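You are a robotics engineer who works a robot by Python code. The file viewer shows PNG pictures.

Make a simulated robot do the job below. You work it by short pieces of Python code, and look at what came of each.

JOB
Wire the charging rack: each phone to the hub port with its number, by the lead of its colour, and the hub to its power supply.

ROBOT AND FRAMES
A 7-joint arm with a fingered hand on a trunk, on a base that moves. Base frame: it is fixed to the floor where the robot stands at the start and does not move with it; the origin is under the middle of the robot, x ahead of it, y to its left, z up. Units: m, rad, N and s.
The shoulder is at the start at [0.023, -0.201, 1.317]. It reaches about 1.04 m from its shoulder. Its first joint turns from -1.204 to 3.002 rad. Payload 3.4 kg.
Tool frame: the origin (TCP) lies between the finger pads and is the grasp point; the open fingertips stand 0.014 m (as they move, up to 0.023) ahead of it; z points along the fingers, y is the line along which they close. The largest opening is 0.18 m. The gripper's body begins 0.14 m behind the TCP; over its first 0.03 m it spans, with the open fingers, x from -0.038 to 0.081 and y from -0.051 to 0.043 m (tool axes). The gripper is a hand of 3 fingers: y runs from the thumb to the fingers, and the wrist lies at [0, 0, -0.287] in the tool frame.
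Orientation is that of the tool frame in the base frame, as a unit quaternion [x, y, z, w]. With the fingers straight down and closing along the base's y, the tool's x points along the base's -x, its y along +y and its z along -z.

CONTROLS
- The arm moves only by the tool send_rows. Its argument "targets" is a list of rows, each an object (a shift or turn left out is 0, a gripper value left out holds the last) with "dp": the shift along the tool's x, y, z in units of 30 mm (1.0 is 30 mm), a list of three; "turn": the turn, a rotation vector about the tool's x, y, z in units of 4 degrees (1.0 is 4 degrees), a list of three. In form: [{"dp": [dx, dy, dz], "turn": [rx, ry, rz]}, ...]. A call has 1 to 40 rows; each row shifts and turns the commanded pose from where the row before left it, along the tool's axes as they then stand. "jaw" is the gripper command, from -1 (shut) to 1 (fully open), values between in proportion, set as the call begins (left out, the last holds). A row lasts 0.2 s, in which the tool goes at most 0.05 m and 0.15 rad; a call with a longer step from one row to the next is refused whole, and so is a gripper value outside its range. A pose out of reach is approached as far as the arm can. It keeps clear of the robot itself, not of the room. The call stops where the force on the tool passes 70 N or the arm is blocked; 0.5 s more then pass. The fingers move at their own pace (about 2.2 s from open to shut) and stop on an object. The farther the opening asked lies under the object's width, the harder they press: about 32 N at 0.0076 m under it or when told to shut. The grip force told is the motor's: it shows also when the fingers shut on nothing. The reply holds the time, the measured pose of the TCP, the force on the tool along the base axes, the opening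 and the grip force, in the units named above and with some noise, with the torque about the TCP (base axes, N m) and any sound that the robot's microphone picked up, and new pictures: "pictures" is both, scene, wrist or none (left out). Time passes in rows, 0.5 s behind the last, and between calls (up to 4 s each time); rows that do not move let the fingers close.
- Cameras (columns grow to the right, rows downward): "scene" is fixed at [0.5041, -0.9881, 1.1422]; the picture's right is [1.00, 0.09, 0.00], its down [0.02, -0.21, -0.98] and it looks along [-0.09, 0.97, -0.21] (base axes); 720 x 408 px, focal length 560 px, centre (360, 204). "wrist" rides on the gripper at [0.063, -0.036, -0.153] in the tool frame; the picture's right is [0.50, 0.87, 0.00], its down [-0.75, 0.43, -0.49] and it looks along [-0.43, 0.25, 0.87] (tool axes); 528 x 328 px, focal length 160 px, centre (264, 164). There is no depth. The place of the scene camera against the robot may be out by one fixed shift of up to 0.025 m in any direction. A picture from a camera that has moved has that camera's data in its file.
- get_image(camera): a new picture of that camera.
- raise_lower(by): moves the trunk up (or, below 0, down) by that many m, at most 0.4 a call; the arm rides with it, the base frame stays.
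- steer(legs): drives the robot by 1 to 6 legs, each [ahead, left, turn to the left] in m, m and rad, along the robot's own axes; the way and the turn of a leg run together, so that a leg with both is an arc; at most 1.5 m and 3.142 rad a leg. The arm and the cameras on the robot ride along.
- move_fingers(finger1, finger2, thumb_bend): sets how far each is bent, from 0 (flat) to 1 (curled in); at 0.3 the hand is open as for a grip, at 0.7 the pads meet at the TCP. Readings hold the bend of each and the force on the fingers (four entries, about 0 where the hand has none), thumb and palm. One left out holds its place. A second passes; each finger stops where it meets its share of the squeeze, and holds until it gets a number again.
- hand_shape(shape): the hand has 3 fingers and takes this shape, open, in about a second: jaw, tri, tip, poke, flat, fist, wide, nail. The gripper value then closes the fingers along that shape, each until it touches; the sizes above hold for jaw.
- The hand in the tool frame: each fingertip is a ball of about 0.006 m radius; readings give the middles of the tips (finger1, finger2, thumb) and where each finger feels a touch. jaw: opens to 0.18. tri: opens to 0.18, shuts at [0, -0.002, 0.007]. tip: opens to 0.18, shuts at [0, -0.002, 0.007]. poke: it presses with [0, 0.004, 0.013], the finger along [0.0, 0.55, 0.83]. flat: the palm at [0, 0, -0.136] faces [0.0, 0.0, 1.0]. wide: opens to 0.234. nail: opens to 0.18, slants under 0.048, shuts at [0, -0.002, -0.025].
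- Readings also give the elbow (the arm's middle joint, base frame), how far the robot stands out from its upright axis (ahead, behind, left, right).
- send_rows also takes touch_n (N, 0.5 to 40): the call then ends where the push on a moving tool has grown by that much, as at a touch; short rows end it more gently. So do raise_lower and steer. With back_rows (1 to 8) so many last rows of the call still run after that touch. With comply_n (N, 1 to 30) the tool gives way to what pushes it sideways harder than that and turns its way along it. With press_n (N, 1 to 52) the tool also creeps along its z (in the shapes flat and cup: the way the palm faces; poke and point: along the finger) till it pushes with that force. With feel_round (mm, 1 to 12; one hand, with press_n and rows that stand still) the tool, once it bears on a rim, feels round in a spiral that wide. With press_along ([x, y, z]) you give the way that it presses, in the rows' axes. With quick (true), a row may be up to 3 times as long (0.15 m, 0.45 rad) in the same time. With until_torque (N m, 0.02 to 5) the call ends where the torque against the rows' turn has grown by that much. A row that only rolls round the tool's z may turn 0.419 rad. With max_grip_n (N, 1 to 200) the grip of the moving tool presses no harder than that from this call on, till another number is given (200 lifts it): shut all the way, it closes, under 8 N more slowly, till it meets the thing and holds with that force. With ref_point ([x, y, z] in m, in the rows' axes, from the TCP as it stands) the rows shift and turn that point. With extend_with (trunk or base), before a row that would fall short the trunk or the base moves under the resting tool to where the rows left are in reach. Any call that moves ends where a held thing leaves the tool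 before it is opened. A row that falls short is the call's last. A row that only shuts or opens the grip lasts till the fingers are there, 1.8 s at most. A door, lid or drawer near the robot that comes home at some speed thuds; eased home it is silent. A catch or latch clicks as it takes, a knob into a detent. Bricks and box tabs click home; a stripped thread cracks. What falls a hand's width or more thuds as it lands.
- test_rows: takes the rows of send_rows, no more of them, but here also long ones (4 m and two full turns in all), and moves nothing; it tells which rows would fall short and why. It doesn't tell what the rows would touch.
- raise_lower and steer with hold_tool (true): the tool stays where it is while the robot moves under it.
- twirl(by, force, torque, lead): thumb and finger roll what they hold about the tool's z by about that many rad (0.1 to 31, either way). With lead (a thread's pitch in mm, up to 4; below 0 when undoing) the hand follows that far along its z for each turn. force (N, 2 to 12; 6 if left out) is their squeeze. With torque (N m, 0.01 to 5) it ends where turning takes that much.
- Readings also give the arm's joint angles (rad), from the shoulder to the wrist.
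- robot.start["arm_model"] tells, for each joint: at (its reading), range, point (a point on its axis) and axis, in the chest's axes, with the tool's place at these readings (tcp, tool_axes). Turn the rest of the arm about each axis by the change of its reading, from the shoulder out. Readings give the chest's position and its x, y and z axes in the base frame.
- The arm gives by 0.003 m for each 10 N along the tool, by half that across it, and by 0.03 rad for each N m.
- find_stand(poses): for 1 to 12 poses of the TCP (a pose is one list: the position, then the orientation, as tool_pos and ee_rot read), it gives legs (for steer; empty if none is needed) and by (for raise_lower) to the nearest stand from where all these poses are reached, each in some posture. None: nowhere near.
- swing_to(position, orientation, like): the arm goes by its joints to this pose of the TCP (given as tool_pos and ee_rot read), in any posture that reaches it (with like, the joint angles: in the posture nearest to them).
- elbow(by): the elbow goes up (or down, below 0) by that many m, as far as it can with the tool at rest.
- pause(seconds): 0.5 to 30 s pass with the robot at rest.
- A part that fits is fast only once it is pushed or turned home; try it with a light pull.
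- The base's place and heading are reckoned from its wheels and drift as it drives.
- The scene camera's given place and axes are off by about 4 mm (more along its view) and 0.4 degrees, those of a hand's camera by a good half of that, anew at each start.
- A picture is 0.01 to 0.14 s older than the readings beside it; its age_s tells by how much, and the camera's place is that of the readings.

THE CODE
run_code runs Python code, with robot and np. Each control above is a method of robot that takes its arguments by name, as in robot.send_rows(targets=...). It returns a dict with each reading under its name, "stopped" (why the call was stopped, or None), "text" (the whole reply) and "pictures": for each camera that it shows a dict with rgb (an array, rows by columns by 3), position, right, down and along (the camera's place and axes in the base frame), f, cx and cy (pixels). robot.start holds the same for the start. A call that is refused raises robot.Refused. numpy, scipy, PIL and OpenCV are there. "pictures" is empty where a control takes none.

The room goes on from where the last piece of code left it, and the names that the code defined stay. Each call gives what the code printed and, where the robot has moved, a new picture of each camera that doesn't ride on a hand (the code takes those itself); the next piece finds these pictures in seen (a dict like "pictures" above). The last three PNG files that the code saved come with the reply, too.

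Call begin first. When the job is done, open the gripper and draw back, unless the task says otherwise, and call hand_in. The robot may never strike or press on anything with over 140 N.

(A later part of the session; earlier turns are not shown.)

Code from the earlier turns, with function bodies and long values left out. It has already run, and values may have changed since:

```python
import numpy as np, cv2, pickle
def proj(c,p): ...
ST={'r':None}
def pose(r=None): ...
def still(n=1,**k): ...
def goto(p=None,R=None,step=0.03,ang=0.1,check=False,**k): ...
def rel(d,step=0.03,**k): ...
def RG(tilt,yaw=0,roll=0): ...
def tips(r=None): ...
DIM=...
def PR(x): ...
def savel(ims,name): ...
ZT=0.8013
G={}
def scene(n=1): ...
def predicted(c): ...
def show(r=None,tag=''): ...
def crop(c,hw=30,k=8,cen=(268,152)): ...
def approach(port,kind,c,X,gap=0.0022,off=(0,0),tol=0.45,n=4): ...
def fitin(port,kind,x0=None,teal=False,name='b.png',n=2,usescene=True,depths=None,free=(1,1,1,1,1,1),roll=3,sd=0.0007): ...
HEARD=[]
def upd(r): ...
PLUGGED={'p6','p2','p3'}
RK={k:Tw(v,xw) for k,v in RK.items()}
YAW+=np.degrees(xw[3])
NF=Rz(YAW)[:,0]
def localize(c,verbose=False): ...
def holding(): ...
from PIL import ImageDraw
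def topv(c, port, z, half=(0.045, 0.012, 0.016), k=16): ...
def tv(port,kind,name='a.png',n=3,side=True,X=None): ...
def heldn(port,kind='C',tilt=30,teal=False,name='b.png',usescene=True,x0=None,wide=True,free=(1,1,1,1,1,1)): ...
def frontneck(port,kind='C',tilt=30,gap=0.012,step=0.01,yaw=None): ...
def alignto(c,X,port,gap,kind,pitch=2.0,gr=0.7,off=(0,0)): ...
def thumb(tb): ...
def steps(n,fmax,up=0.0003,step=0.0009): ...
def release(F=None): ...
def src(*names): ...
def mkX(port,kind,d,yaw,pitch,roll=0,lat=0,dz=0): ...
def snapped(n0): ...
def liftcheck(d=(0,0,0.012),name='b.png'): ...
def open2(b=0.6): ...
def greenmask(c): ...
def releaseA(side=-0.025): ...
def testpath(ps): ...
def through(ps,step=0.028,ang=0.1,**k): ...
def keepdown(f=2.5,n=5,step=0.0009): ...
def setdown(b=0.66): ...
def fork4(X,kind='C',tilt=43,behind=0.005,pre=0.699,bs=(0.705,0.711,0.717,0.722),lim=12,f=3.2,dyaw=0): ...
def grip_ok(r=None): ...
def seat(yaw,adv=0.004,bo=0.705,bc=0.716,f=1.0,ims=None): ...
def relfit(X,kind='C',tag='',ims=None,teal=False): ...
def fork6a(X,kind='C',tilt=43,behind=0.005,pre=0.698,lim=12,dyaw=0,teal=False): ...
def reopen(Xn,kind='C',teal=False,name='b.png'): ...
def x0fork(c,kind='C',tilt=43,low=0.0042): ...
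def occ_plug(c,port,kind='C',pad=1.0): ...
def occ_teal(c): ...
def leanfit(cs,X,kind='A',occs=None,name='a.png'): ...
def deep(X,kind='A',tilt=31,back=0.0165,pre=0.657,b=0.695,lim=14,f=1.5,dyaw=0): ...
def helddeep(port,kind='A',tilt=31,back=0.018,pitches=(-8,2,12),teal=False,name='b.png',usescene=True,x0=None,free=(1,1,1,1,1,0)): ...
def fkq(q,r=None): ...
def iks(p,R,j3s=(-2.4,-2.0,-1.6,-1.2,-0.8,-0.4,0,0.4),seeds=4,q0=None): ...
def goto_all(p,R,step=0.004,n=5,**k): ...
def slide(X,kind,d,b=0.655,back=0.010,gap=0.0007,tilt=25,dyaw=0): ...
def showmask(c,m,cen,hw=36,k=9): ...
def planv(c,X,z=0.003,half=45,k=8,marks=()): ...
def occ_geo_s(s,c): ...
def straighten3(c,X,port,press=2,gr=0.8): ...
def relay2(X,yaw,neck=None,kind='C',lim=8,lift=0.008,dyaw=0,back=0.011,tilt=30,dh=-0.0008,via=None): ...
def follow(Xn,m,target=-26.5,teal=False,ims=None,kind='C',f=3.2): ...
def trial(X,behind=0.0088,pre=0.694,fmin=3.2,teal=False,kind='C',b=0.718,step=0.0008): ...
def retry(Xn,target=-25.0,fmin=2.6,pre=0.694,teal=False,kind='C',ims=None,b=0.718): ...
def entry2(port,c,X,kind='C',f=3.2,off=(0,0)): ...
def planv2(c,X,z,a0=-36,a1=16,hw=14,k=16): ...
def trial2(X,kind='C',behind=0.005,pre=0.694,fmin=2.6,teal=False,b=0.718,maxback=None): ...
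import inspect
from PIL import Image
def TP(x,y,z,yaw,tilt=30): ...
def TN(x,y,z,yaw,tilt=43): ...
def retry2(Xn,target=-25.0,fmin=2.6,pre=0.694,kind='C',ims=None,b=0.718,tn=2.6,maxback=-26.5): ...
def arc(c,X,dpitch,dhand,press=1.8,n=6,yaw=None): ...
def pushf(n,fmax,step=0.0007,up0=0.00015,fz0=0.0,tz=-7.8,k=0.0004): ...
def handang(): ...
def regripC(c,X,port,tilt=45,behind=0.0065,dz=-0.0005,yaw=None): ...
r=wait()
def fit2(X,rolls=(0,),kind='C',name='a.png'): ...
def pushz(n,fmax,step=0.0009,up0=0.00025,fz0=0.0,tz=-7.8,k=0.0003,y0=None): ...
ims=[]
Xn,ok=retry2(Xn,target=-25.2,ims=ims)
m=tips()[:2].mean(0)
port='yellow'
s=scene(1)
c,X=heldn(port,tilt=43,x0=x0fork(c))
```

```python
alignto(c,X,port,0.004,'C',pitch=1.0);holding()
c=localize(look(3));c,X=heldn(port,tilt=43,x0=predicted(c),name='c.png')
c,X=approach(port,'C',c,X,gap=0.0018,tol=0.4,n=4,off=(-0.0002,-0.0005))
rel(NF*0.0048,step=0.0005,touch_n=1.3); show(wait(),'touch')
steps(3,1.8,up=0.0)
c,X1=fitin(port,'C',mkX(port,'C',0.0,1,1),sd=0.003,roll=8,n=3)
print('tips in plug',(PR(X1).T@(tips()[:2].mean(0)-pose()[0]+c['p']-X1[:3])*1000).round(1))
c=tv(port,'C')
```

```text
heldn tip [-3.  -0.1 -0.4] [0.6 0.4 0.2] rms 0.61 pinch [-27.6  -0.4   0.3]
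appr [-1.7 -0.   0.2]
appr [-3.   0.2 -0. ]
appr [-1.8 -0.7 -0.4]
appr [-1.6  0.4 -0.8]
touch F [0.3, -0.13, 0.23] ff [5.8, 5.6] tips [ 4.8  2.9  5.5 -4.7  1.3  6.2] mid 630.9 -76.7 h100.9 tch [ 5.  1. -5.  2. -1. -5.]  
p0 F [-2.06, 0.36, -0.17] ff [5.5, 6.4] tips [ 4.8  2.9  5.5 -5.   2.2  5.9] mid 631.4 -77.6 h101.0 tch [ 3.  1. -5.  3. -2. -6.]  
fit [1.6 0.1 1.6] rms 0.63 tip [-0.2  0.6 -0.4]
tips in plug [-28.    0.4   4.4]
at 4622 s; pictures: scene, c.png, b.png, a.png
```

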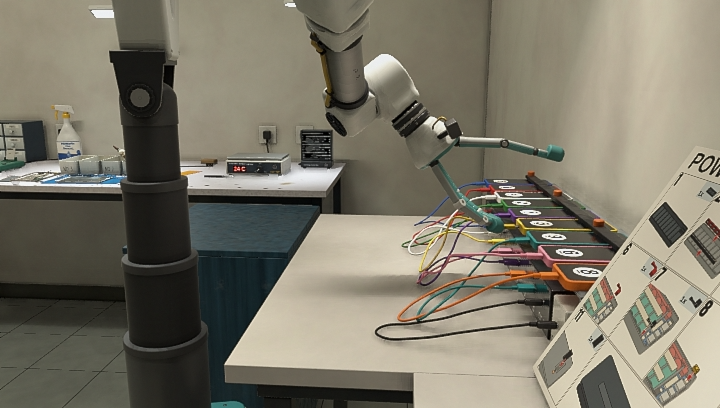

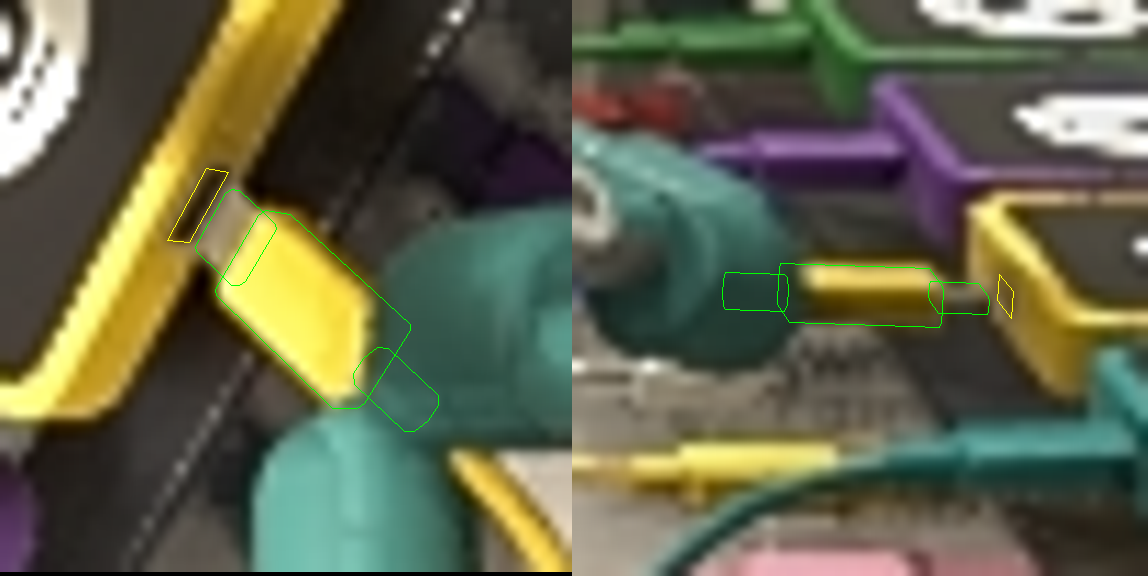

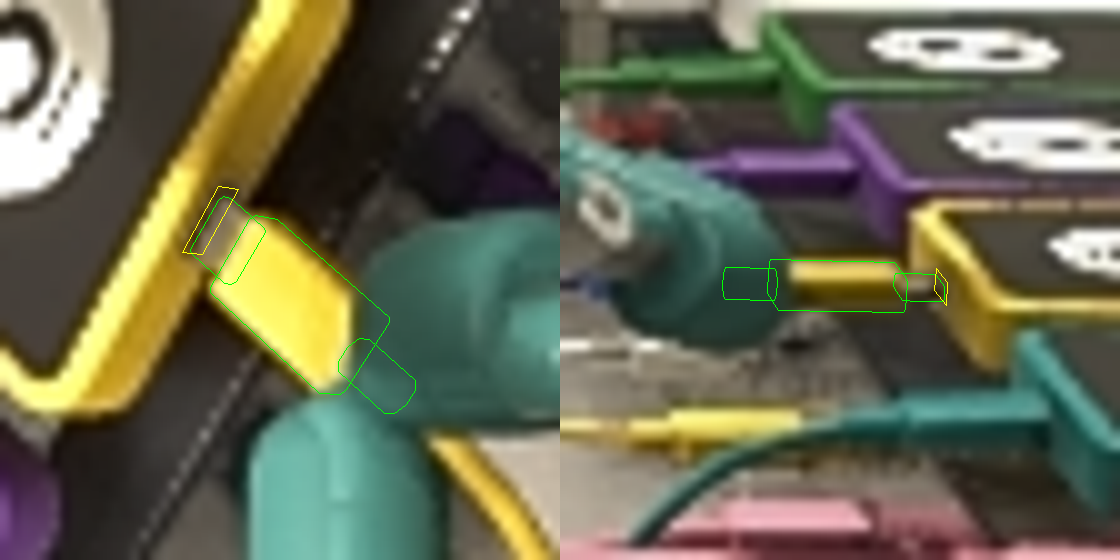

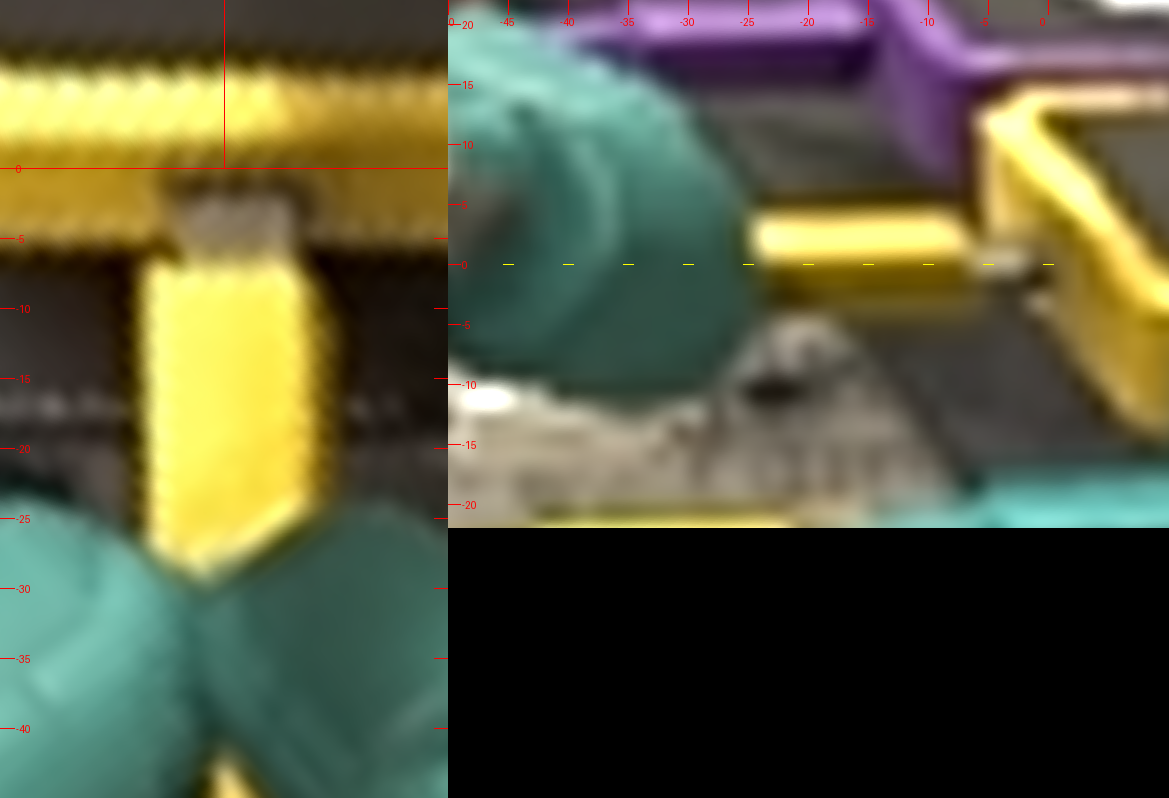

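```python
y0=tips()[:2,1].mean()-0.0002
ok=pushz(7,5.0,y0=y0,up0=0.0003)
c,X1=fitin(port,'C',mkX(port,'C',0.0005,1,1),sd=0.003,roll=8,n=3)
print('tips in plug',(PR(X1).T@(tips()[:2].mean(0)-pose()[0]+c['p']-X1[:3])*1000).round(1))
c=tv(port,'C')
```

```text
f0 F [-1.57, 0.5, 0.15] ff [5.6, 6.3] tips [ 4.8  2.9  5.5 -5.   2.2  5.9] mid 631.5 -77.7 h101.0 tch [ 3.  1. -6.  4. -3. -5.]  
f1 F [-2.2, 0.55, -0.15] ff [5.7, 6.8] tips [ 4.8  2.9  5.5 -5.   2.2  5.9] mid 630.7 -78.2 h100.9 tch [ 4.  2. -6.  3. -1. -5.]  
f2 F [-2.63, 0.44, 0.08] ff [5.6, 7.3] tips [ 4.8  2.9  5.5 -5.   2.2  5.9] mid 630.9 -78.5 h100.7 tch [ 2.  1. -6.  4. -1. -5.]  
f3 F [-3.83, 0.59, 0.53] ff [5.9, 7.2] tips [ 5.3  3.   5.6 -4.8  3.1  6.2] mid 632.5 -78.0 h100.9 tch [ 3.  2. -5.  4. -1. -4.]  
f4 F [-4.36, 0.68, 0.3] ff [5.6, 7.3] tips [ 5.3  3.   5.6 -4.8  3.1  6.2] mid 632.1 -78.7 h102.4 tch [ 3.  2. -5.  4. -1. -5.]  
f5 F [-4.38, 0.49, 0.04] ff [5.9, 6.9] tips [ 5.1  4.   6.  -4.8  3.1  6.2] mid 632.1 -78.3 h102.3 tch [ 3.  2. -4.  3. -1. -5.]  
f6 F [-5.92, -0.1, 0.19] ff [6.4, 6.8] tips [ 5.1  4.   6.  -5.2  4.2  6.5] mid 633.6 -77.7 h102.1 tch [ 3.  1. -5.  4. -1. -4.]  
fit [ 0.6 -1.1  0.8] rms 0.63 tip [ 1.4  0.  -0.1]
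tips in plug [-27.3   0.1   5.1]
at 4628 s; pictures: scene, b.png, a.png
```

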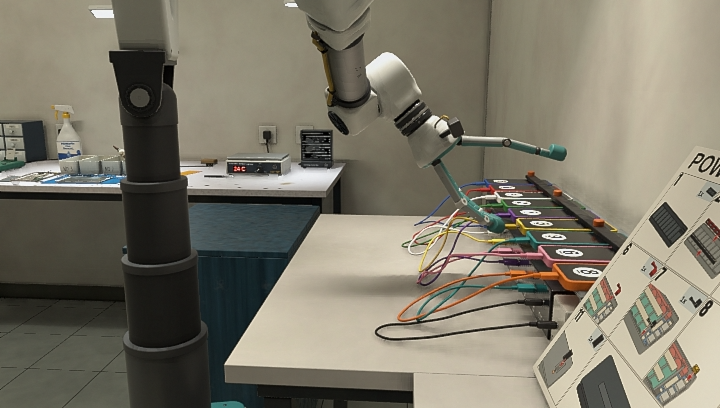

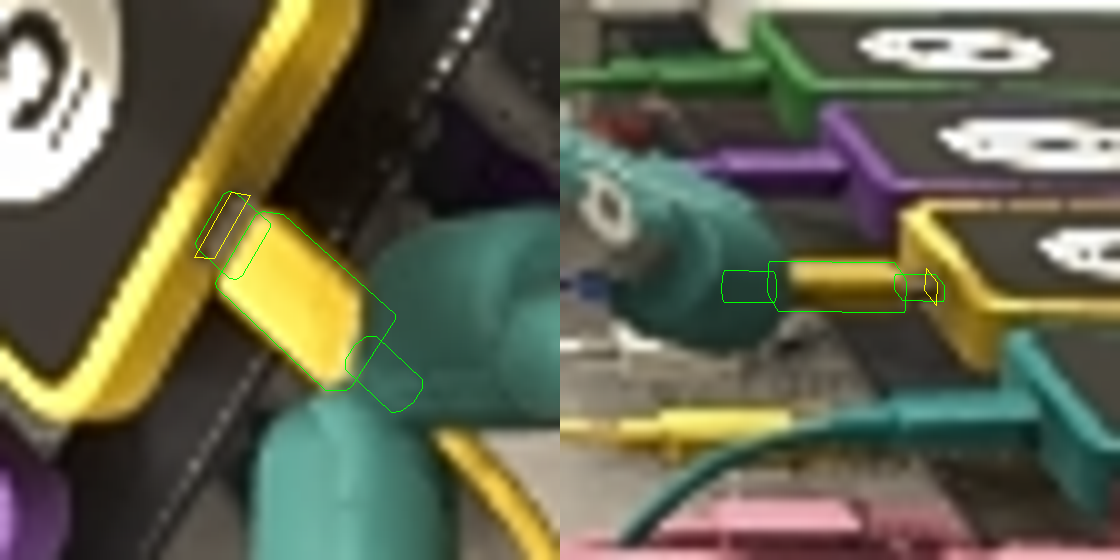

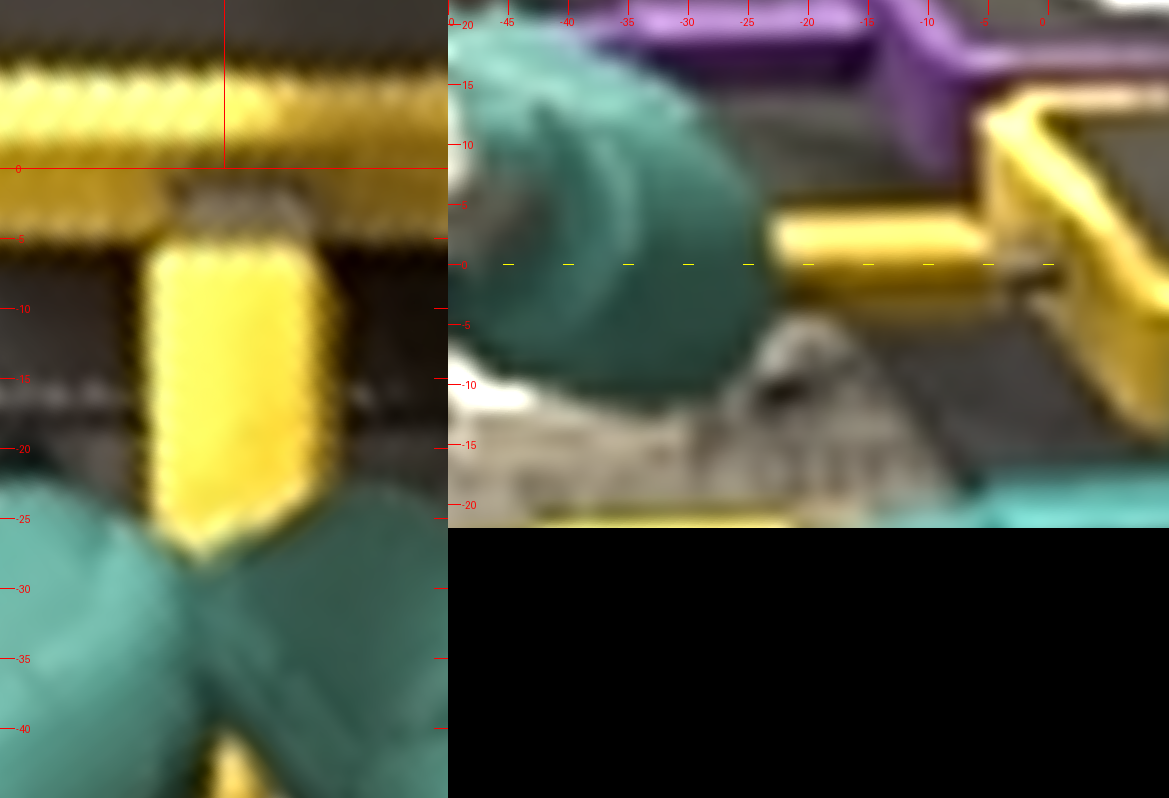

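```python
ok=pushz(16,12.8,y0=y0,up0=0.00035)
if ok: pushz(3,10.5,y0=y0,up0=0.0003)
c=tv(port,'C')
```

```text
f0 F [-6.56, 0.37, 0.38] ff [6.8, 7.3] tips [ 4.4  5.3  5.9 -5.2  4.2  6.5] mid 632.6 -77.6 h100.8 tch [ 4.  1. -5.  4. -1. -4.]  
f1 F [-6.87, 0.0, 0.34] ff [7.1, 7.4] tips [ 7.2  5.3  5.6 -4.9  4.9  6.2] mid 633.1 -78.9 h101.2 tch [ 4.  3. -5.  4. -1. -4.]  
f2 F [-7.12, -0.28, -0.03] ff [7.2, 7.1] tips [ 7.2  5.3  5.6 -4.9  4.9  6.2] mid 633.3 -78.6 h101.5 tch [ 5.  2. -5.  4. -2. -4.]  
f3 F [-8.03, -0.06, 0.26] ff [7.6, 7.4] tips [ 7.2  5.3  5.6 -4.9  4.9  6.2] mid 633.6 -78.5 h101.4 tch [ 5.  2. -5.  4. -1. -4.]  
f4 F [-8.78, -0.04, 0.62] ff [7.9, 7.6] tips [ 5.2  5.8  6.4 -4.8  6.   5.8] mid 634.4 -78.2 h101.9 tch [ 5.  0. -4.  3. -1. -5.]  
f5 F [-9.09, -0.27, 0.52] ff [8.2, 7.4] tips [ 5.2  5.8  6.4 -4.8  6.   5.8] mid 634.0 -77.3 h102.5 tch [ 4.  0. -4.  4. -0. -4.]  
f6 F [-9.61, 0.16, 0.54] ff [8.0, 8.2] tips [ 5.3  6.7  5.8 -4.8  6.   5.8] mid 634.2 -77.1 h103.7 tch [ 6.  1. -4.  5.  1. -5.]  
f7 F [-10.3, 0.72, 0.39] ff [7.4, 8.3] tips [ 5.9  7.1  5.7 -5.2  6.6  5.6] mid 633.5 -78.8 h103.4 tch [ 5.  2. -3.  6. -1. -6.]  
f8 F [-8.06, 0.56, 0.46] ff [5.7, 5.7] tips [ 4.7  6.6  5.6 -5.4  7.2  5.8] mid 636.3 -76.7 h103.6 tch [ 6. -0. -5.  6.  1. -5.]  
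   >> heard: snap
f9 F [-7.46, 0.62, 0.77] ff [5.7, 6.3] tips [ 4.7  6.6  5.6 -5.4  7.2  5.8] mid 636.6 -76.8 h103.7 tch [ 6.  0. -6.  6.  1. -5.]  
SNAP
f0 F [-8.19, 0.69, 0.59] ff [5.7, 6.8] tips [ 4.7  6.6  5.6 -5.4  7.2  5.8] mid 637.7 -78.3 h104.0 tch [ 5. -1. -5.  6.  1. -5.]  
f1 F [-7.9, 0.1, 0.53] ff [5.4, 7.2] tips [ 4.7  6.6  5.6 -5.4  7.2  5.8] mid 639.4 -76.9 h106.1 tch [ 5. -0. -4.  5.  1. -6.]  
f2 F [-9.84, -0.21, 1.19] ff [6.9, 7.1] tips [ 4.8  7.9  5.8 -6.2  7.7  5.9] mid 639.2 -76.5 h105.5 tch [ 5.  0. -5.  6. -1. -5.]
at 4642 s; pictures: scene, a.png
```

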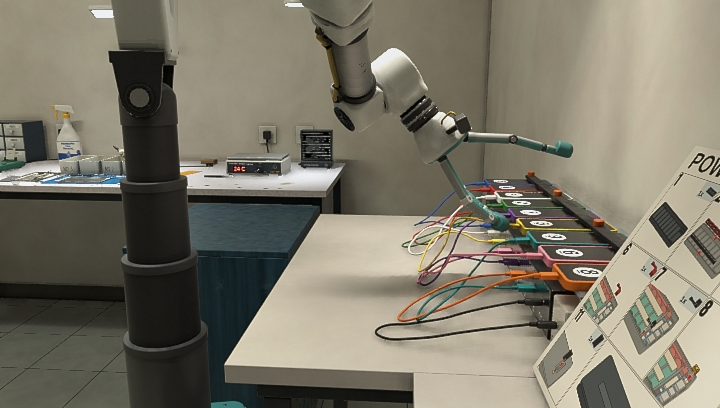

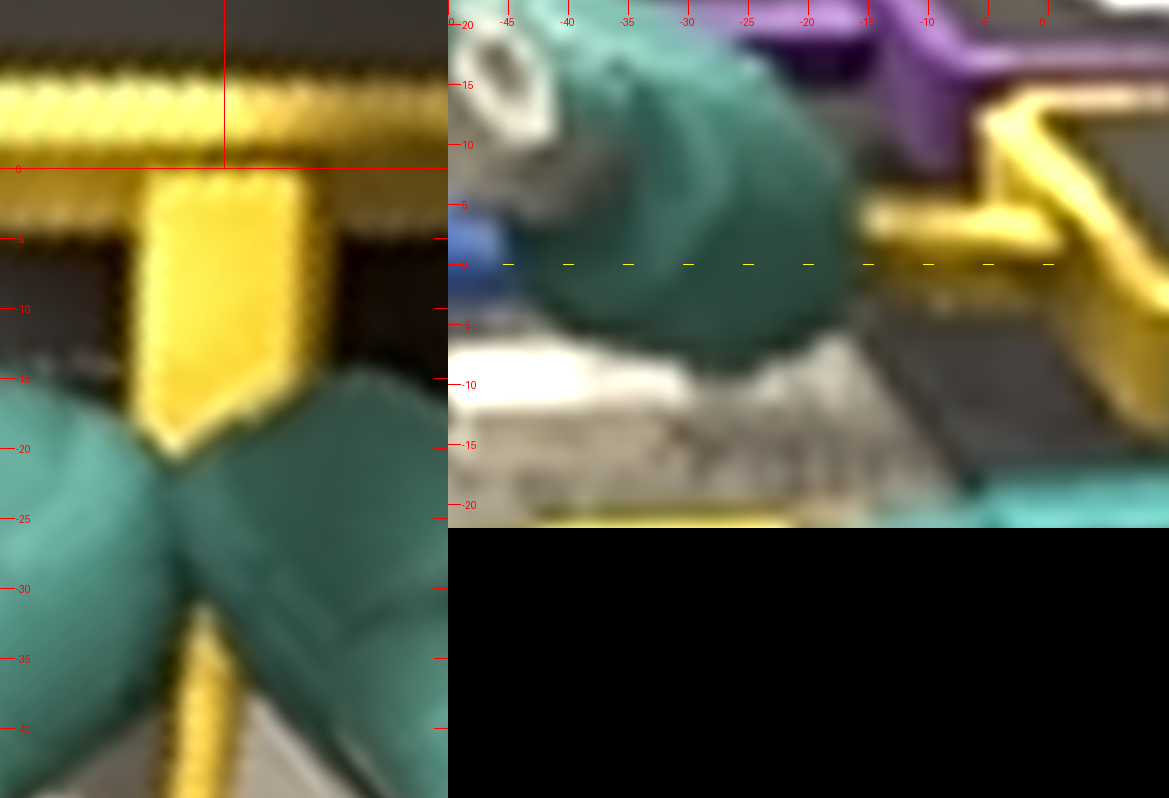

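```python
release();PLUGGED.add('yellow')
c=tv(port,'C',name='c.png')
rel([-0.03,0,0.03],step=0.012);open2(0.3)
print(sorted(PLUGGED),len(PLUGGED));print(list(RK.keys()));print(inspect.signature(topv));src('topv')
print(tips())
```

```text
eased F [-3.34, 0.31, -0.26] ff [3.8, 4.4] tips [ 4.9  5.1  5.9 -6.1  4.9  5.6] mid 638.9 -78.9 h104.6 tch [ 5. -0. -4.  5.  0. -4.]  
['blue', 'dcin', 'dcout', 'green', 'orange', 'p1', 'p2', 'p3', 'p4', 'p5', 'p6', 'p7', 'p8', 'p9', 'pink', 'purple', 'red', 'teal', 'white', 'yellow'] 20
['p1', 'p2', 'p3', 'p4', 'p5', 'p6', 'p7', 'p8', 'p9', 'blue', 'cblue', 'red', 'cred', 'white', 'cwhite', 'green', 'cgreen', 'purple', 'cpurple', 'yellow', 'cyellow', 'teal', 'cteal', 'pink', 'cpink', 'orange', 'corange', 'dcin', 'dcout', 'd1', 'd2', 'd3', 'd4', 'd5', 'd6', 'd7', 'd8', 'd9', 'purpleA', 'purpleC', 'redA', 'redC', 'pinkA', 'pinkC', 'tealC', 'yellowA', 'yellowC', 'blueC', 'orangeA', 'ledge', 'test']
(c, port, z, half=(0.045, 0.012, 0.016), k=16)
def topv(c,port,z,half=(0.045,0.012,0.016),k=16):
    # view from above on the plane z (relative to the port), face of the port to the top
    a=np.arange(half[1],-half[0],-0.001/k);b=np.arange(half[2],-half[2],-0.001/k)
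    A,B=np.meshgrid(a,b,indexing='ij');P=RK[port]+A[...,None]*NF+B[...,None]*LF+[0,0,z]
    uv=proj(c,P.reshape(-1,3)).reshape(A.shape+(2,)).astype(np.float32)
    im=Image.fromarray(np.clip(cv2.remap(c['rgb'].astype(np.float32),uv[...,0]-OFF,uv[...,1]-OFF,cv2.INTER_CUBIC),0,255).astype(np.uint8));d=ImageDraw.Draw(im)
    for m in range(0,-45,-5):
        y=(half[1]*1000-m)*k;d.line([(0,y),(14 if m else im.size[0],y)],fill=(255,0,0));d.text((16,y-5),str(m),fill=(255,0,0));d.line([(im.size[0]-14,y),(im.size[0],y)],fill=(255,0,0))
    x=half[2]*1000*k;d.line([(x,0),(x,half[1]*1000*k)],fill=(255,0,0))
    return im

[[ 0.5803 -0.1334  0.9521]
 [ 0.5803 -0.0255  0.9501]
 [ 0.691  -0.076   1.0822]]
at 4649 s; pictures: scene, c.png
```

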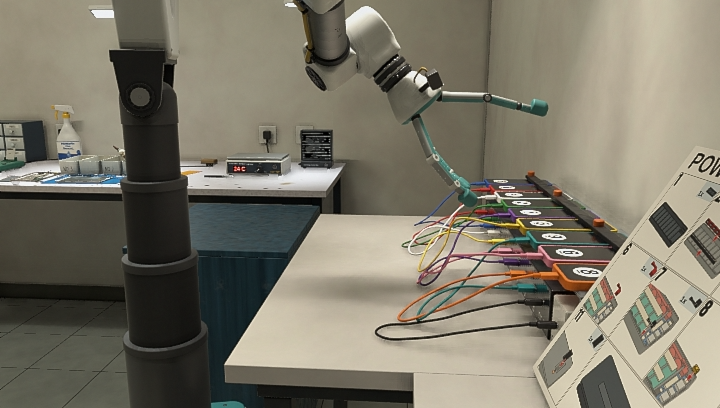

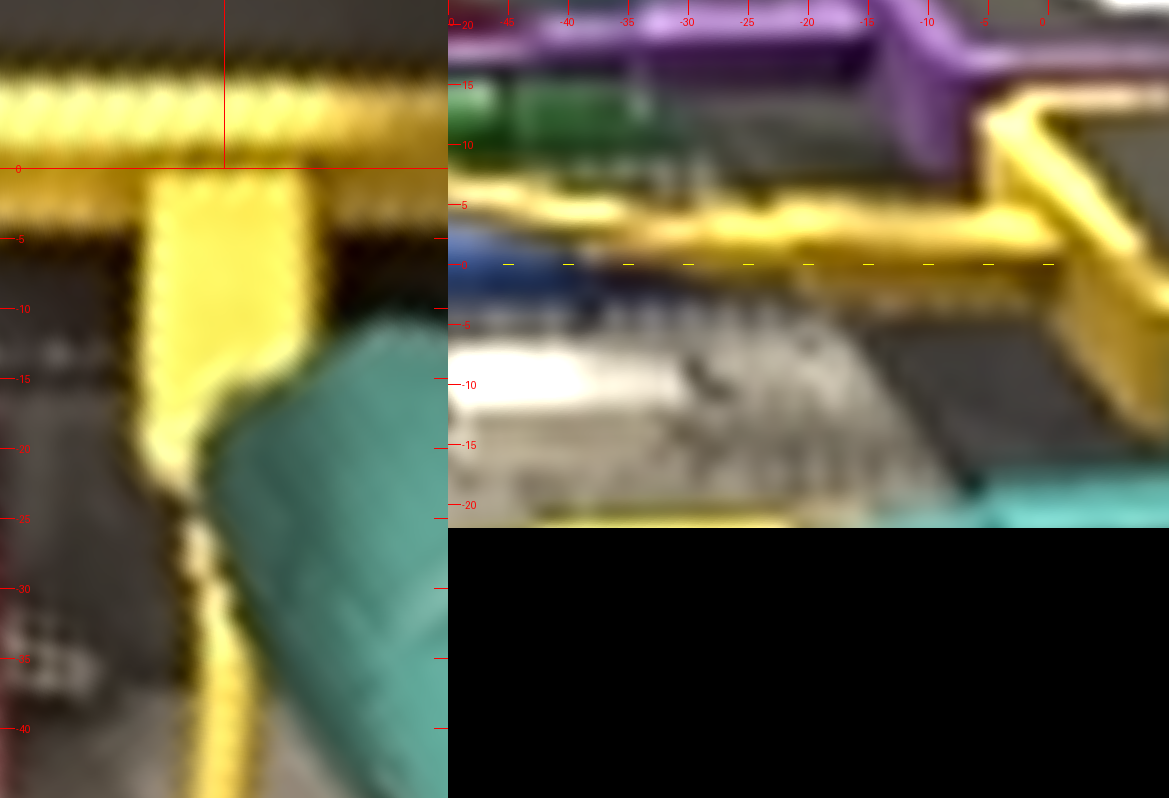

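```python
open2(0.52)
R=RG(35,YAW);ys=[-0.28,-0.205,-0.13,-0.055,0.02,0.095,0.17,0.245,0.32]
ps=[(np.array([0.605,y,0.965]),R) for y in ys];t=testpath(ps);print(t)
VS=[]
for p_,R_ in ps:
    if 'every row' not in testpath([(p_,R_)])[1]: print('skip',p_);continue
    goto(p_,R_,step=0.025,ang=0.08);still(3);VS.append(localize(look(3),False))
    print(p_[1],ST['r']['force'],end='; ')
def best(port):
    return min(VS,key=lambda c:abs(c['position'][1]+0.035-RK[port][1]))
def sheet(ports,kinds,name,k=8):
    ims=[]
    for p_,kd in zip(ports,kinds):
        im=topv(best(p_),p_,DIM[kd]['H']/2,half=(0.04,0.012,0.016),k=k);ImageDraw.Draw(im).text((5,5),p_,fill=(0,255,255));ims.append(im)
    w,h=ims[0].size;W=Image.new('RGB',(w*6,h*2))
    for i,im in enumerate(ims): W.paste(im,((i%6)*w,(i//6)*h))
    W.save(name)
sheet(['blue','red','white','green','purple','yellow','teal','pink','orange'],'C'*9,'a.png')
sheet(['p%d'%i for i in range(1,10)]+['dcin','dcout'],'A'*9+'DD','b.png')
```

```text
(11, 'every row is in reach\nfingertips at the last pose, as now bent (base frame): [[0.592, 0.281, 0.946], [0.591, 0.363, 0.945], [0.711, 0.323, 1.057]]')
-0.28 [-0.2, -0.3, -0.4]; -0.205 [0.9, -1.0, -0.2]; -0.13 [-0.1, 0.1, -0.3]; -0.055 [-0.5, 0.2, -0.1]; 0.02 [0.4, -0.6, -0.4]; 0.095 [-0.8, -0.3, 0.2]; 0.17 [-1.4, 0.6, -0.2]; 0.245 [-0.3, -0.2, -0.2]; 0.32 [-0.2, 0.4, 0.3];
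at 4670 s; pictures: scene, a.png, b.png
```

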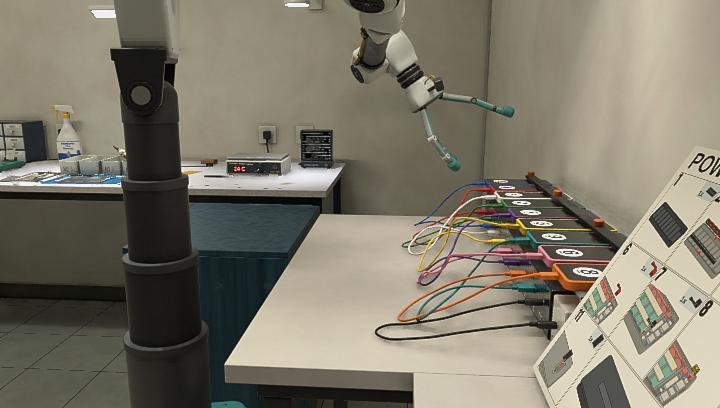

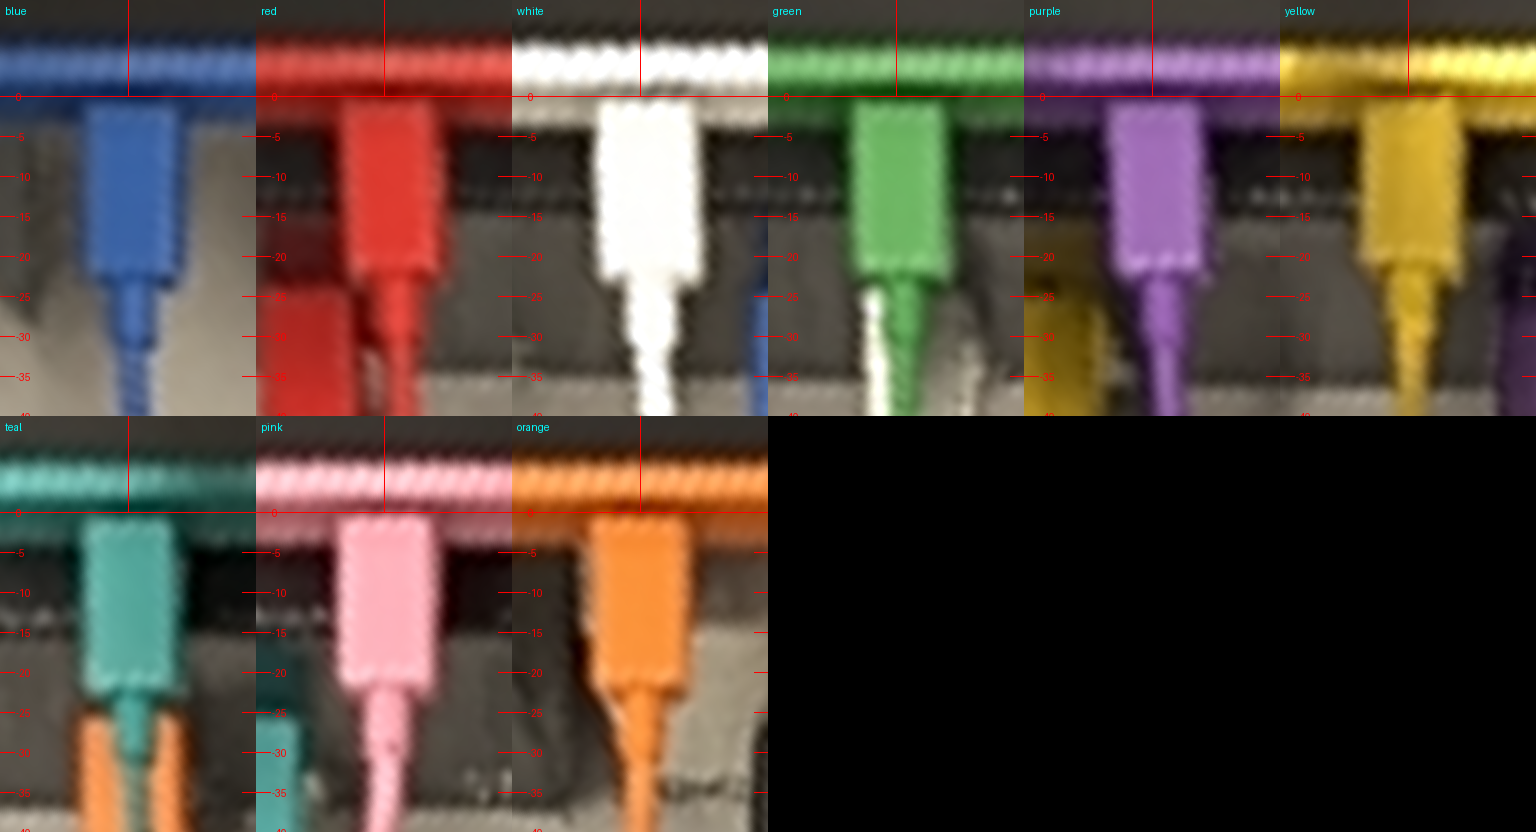

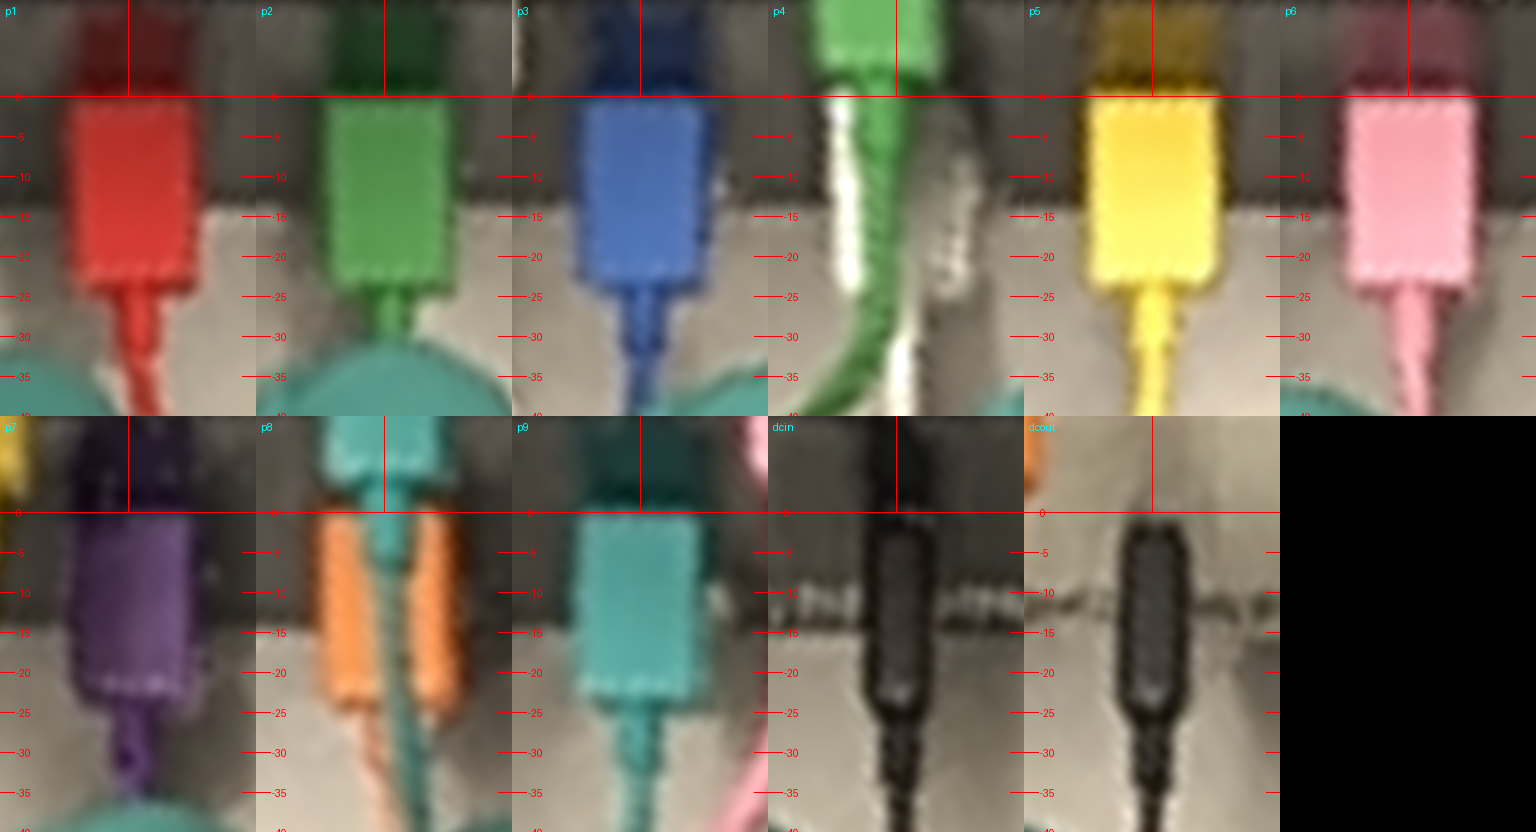

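```python
ims=[topv(VS[i],'p4',DIM['A']['H']/2,half=(0.04,0.012,0.016),k=8) for i in (4,6,7)]
savel([np.array(i) for i in ims],'a.png')
goto(np.array([0.50,0.25,0.99]),RG(45,YAW),step=0.025,ang=0.08)
# front views of the hub face with its numbers and of the phones' numbers
rowsF=[];rowsT=[]
for y in (0.22,0.0,-0.2):
    goto(np.array([0.50,y+0.03,0.97]),RG(50,YAW),step=0.025,ang=0.08);still(3);c=localize(look(3),False)
    b=np.arange(y+0.13,y-0.15,-0.0005)
    zz=np.arange(0.86,0.80,-0.0005);Z,B=np.meshgrid(zz,b,indexing='ij');P=np.stack([RK['p5'][0]-(B-RK['p5'][1])*np.tan(np.radians(YAW)),B,Z],-1)
    uv=proj(c,P.reshape(-1,3)).reshape(Z.shape+(2,)).astype(np.float32);F=cv2.remap(c['rgb'].astype(np.float32),uv[...,0],uv[...,1],cv2.INTER_CUBIC)
    xx=np.arange(0.745,0.63,-0.0005);A,B=np.meshgrid(xx,b,indexing='ij');P=np.stack([A,B,np.full_like(A,0.904)],-1)
    uv=proj(c,P.reshape(-1,3)).reshape(A.shape+(2,)).astype(np.float32);T_=cv2.remap(c['rgb'].astype(np.float32),uv[...,0],uv[...,1],cv2.INTER_CUBIC)
    rowsF.append(np.vstack([T_,F]).clip(0,255).astype('uint8'))
Image.fromarray(np.hstack([np.pad(r,((0,0),(0,8),(0,0))) for r in rowsF])).save('b.png')
goto(np.array([0.42,-0.15,1.06]),RG(25,-10),step=0.025,ang=0.08)
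upd(robot.hand_shape(shape='jaw'));r=robot.send_rows(targets=[{}]*5,jaw=1);upd(r);print(r['text'][:900])
upd(robot.pause(seconds=3))
s=scene(2);Image.fromarray(s['rgb']).resize((1440,816),Image.LANCZOS).save('s.png')
```

```text
no marks
no marks
   >> out of reach, approached as far as the arm can: row 2 (row 2: joint 4 at its end (1 is at the shoulder); short by 0.004 m and 0.017 rad)
Traceback (most recent call last):
  File "code531", line 15, in <module>
    goto(np.array([0.42,-0.15,1.06]),RG(25,-10),step=0.025,ang=0.08)
    ~~~~^^^^^^^^^^^^^^^^^^^^^^^^^^^^^^^^^^^^^^^^^^^^^^^^^^^^^^^^^^^^
  File "code89", line 23, in send
    if 'out of reach' in r['text']: raise Short(r['text'][-300:])
                                    ^^^^^^^^^^^^^^^^^^^^^^^^^^^^^
Short: out the tool's z of: [4.363, -1.92]
trunk travel left (down, up): [-0.511, 0.032]
robot x, y, heading: [-0.0047, 0.0304, 0.253]
stands out: [0.513, 0.289, 0.259, 0.647]
chest position: [0.0015, 0.0217, 1.4026]
chest axes: [[0.9685, 0.2488, -0.0023], [-0.2488, 0.9685, 0.0052], [0.0035, -0.0044, 1.0]]
at 4680 s; pictures: scene, a.png, b.png
```

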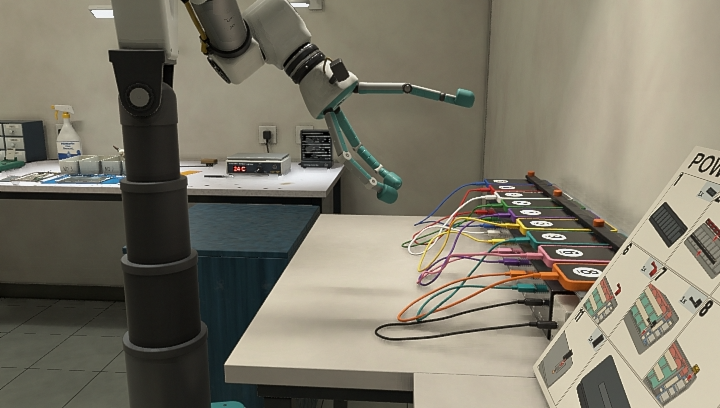

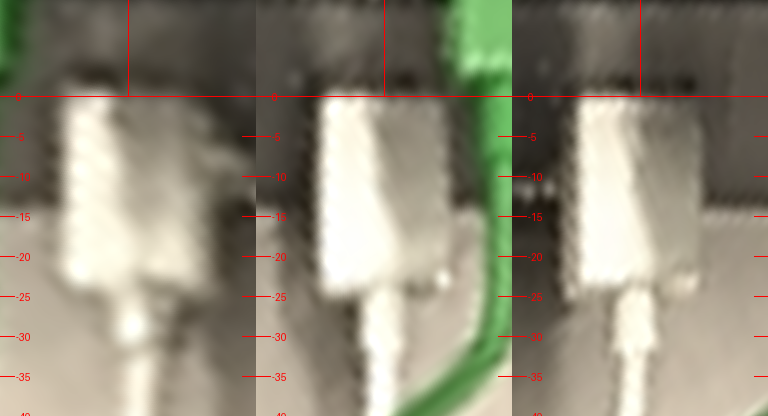

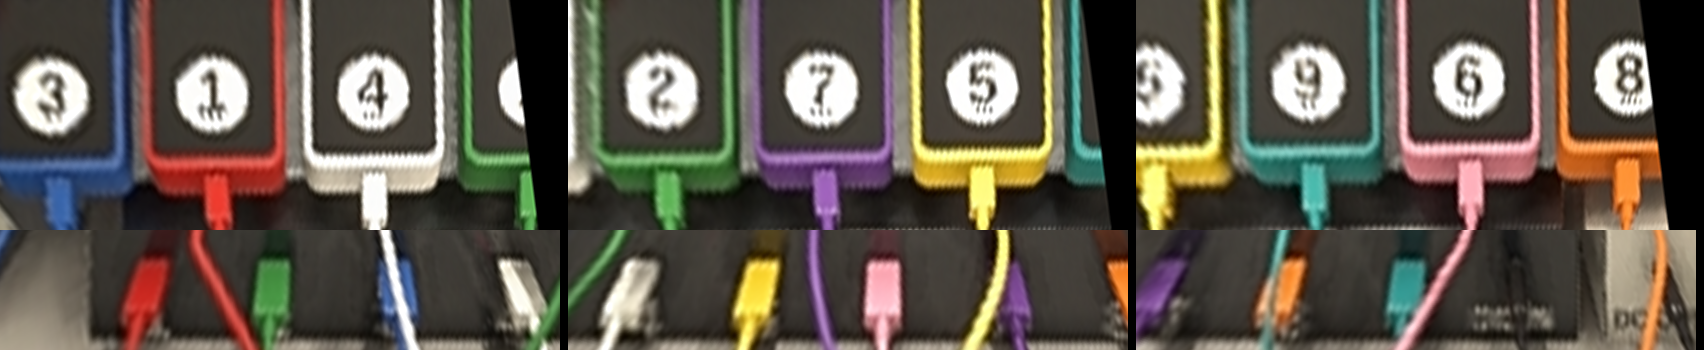

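```python
for p_,R_ in [((0.46,-0.17,1.04),RG(10,-20)),((0.48,-0.17,1.02),RG(15,-20)),((0.5,-0.17,1.0),RG(20,-20))]:
    t=testpath([(np.array(p_),R_)]);print(t[1][:120])
    if 'every row' in t[1]: goto(np.array(p_),R_,step=0.02,ang=0.08);break
upd(robot.hand_shape(shape='jaw'));r=robot.send_rows(targets=[{}]*5,jaw=1);upd(r);print(r['text'][:700])
r=robot.pause(seconds=5);upd(r);print(tips(),r['mean force'],HEARD[-6:])
s=scene(2);Image.fromarray(s['rgb']).resize((1440,816),Image.LANCZOS).save('s.png')
```

```text
would fall short: row 2, 3 (row 2: joint 4, 6 at its end (1 is at the shoulder); short by 0.007 m and 0.087 rad; another
every row is in reach
fingertips at the last pose, as now bent (base frame): [[0.447, -0.2, 1.009], [0.475, -0.124, 1.00
t: 4687.2
tool_pos: [0.4804, -0.1703, 1.0205]
ee_rot: [-0.567, 0.813, -0.107, 0.074]
force: [-0.3, -0.7, -0.4]
mean force: [-0.18, 0.14, 0.06]
moment: [0.02, -0.02, -0.01]
grip_width: 0.1799
grasp_force: 0.1
shape: jaw
bend: [0.3, 0.3, 0.3]
finger forces: [0.1, 0.1, 0.0, 0.0, 0.0, 0.0]
fingertips: [[0.0844, 0.0479, 0.0077], [-0.0826, 0.0486, 0.0074], [-0.0003, -0.096, 0.0071]]
joint angles: [0.183, 0.801, -0.4, 2.445, 0.648, -2.028, -1.721]
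elbow: [0.211, -0.4009, 1.138]
joints allow a turn about the tool's z of: [4.712, -1.571]
trunk travel left (down, up): [-0.511, 0.032]
robot x, y, heading: [-0.0047, 0.0305, 0.253]
stands out: [0.507, 0.289, 0.259, 0.555]
chest position: [0.0018, 0.0234,
[[ 0.4097 -0.2342  1.0008]
 [ 0.4667 -0.0772  1.0007]
 [ 0.5693 -0.2027  1.0384]] [0.09, 0.04, -0.01] ['heard: snap', 'heard: snap', 'heard: snap', 'heard: snap', 'heard: snap', 'out of reach, approached as far as the arm can: row 2 (row 2: joint 4 at its end (1 is at the shoulder); short by 0.004 m and 0.017 rad)']
at 4692 s; pictures: scene, s.png
```

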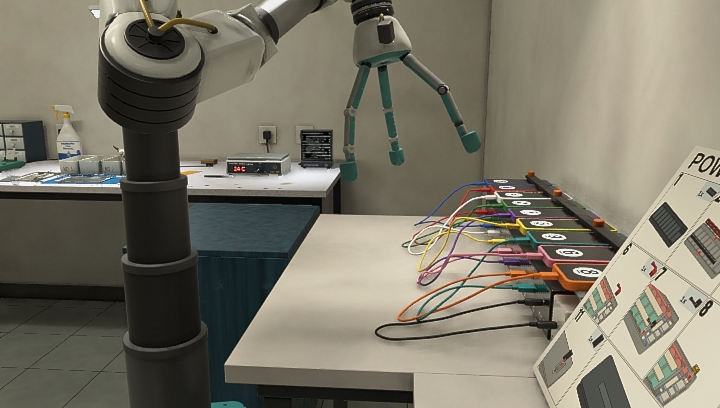

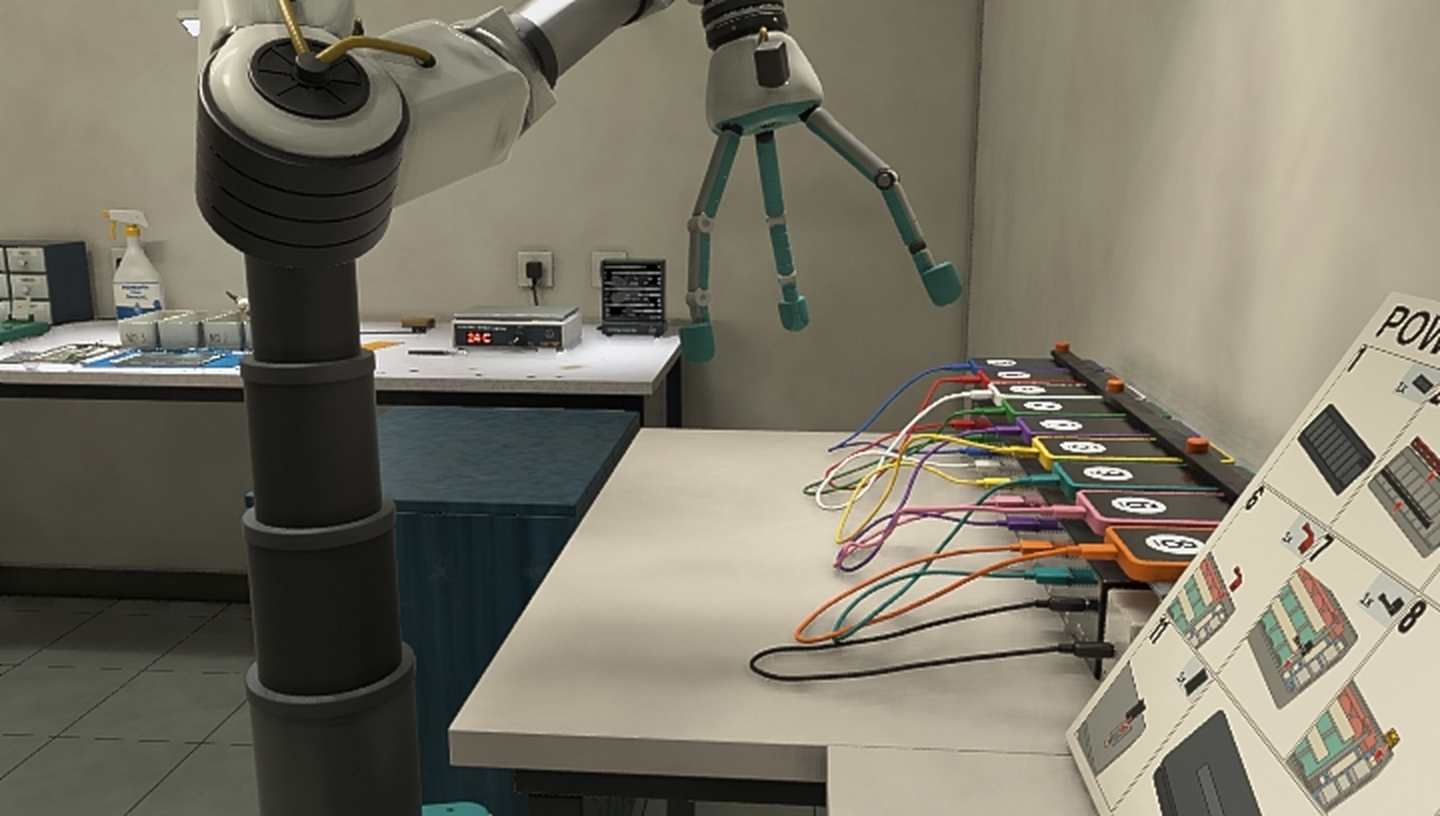

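Request:
hand_in()

```text
Handed in.
```

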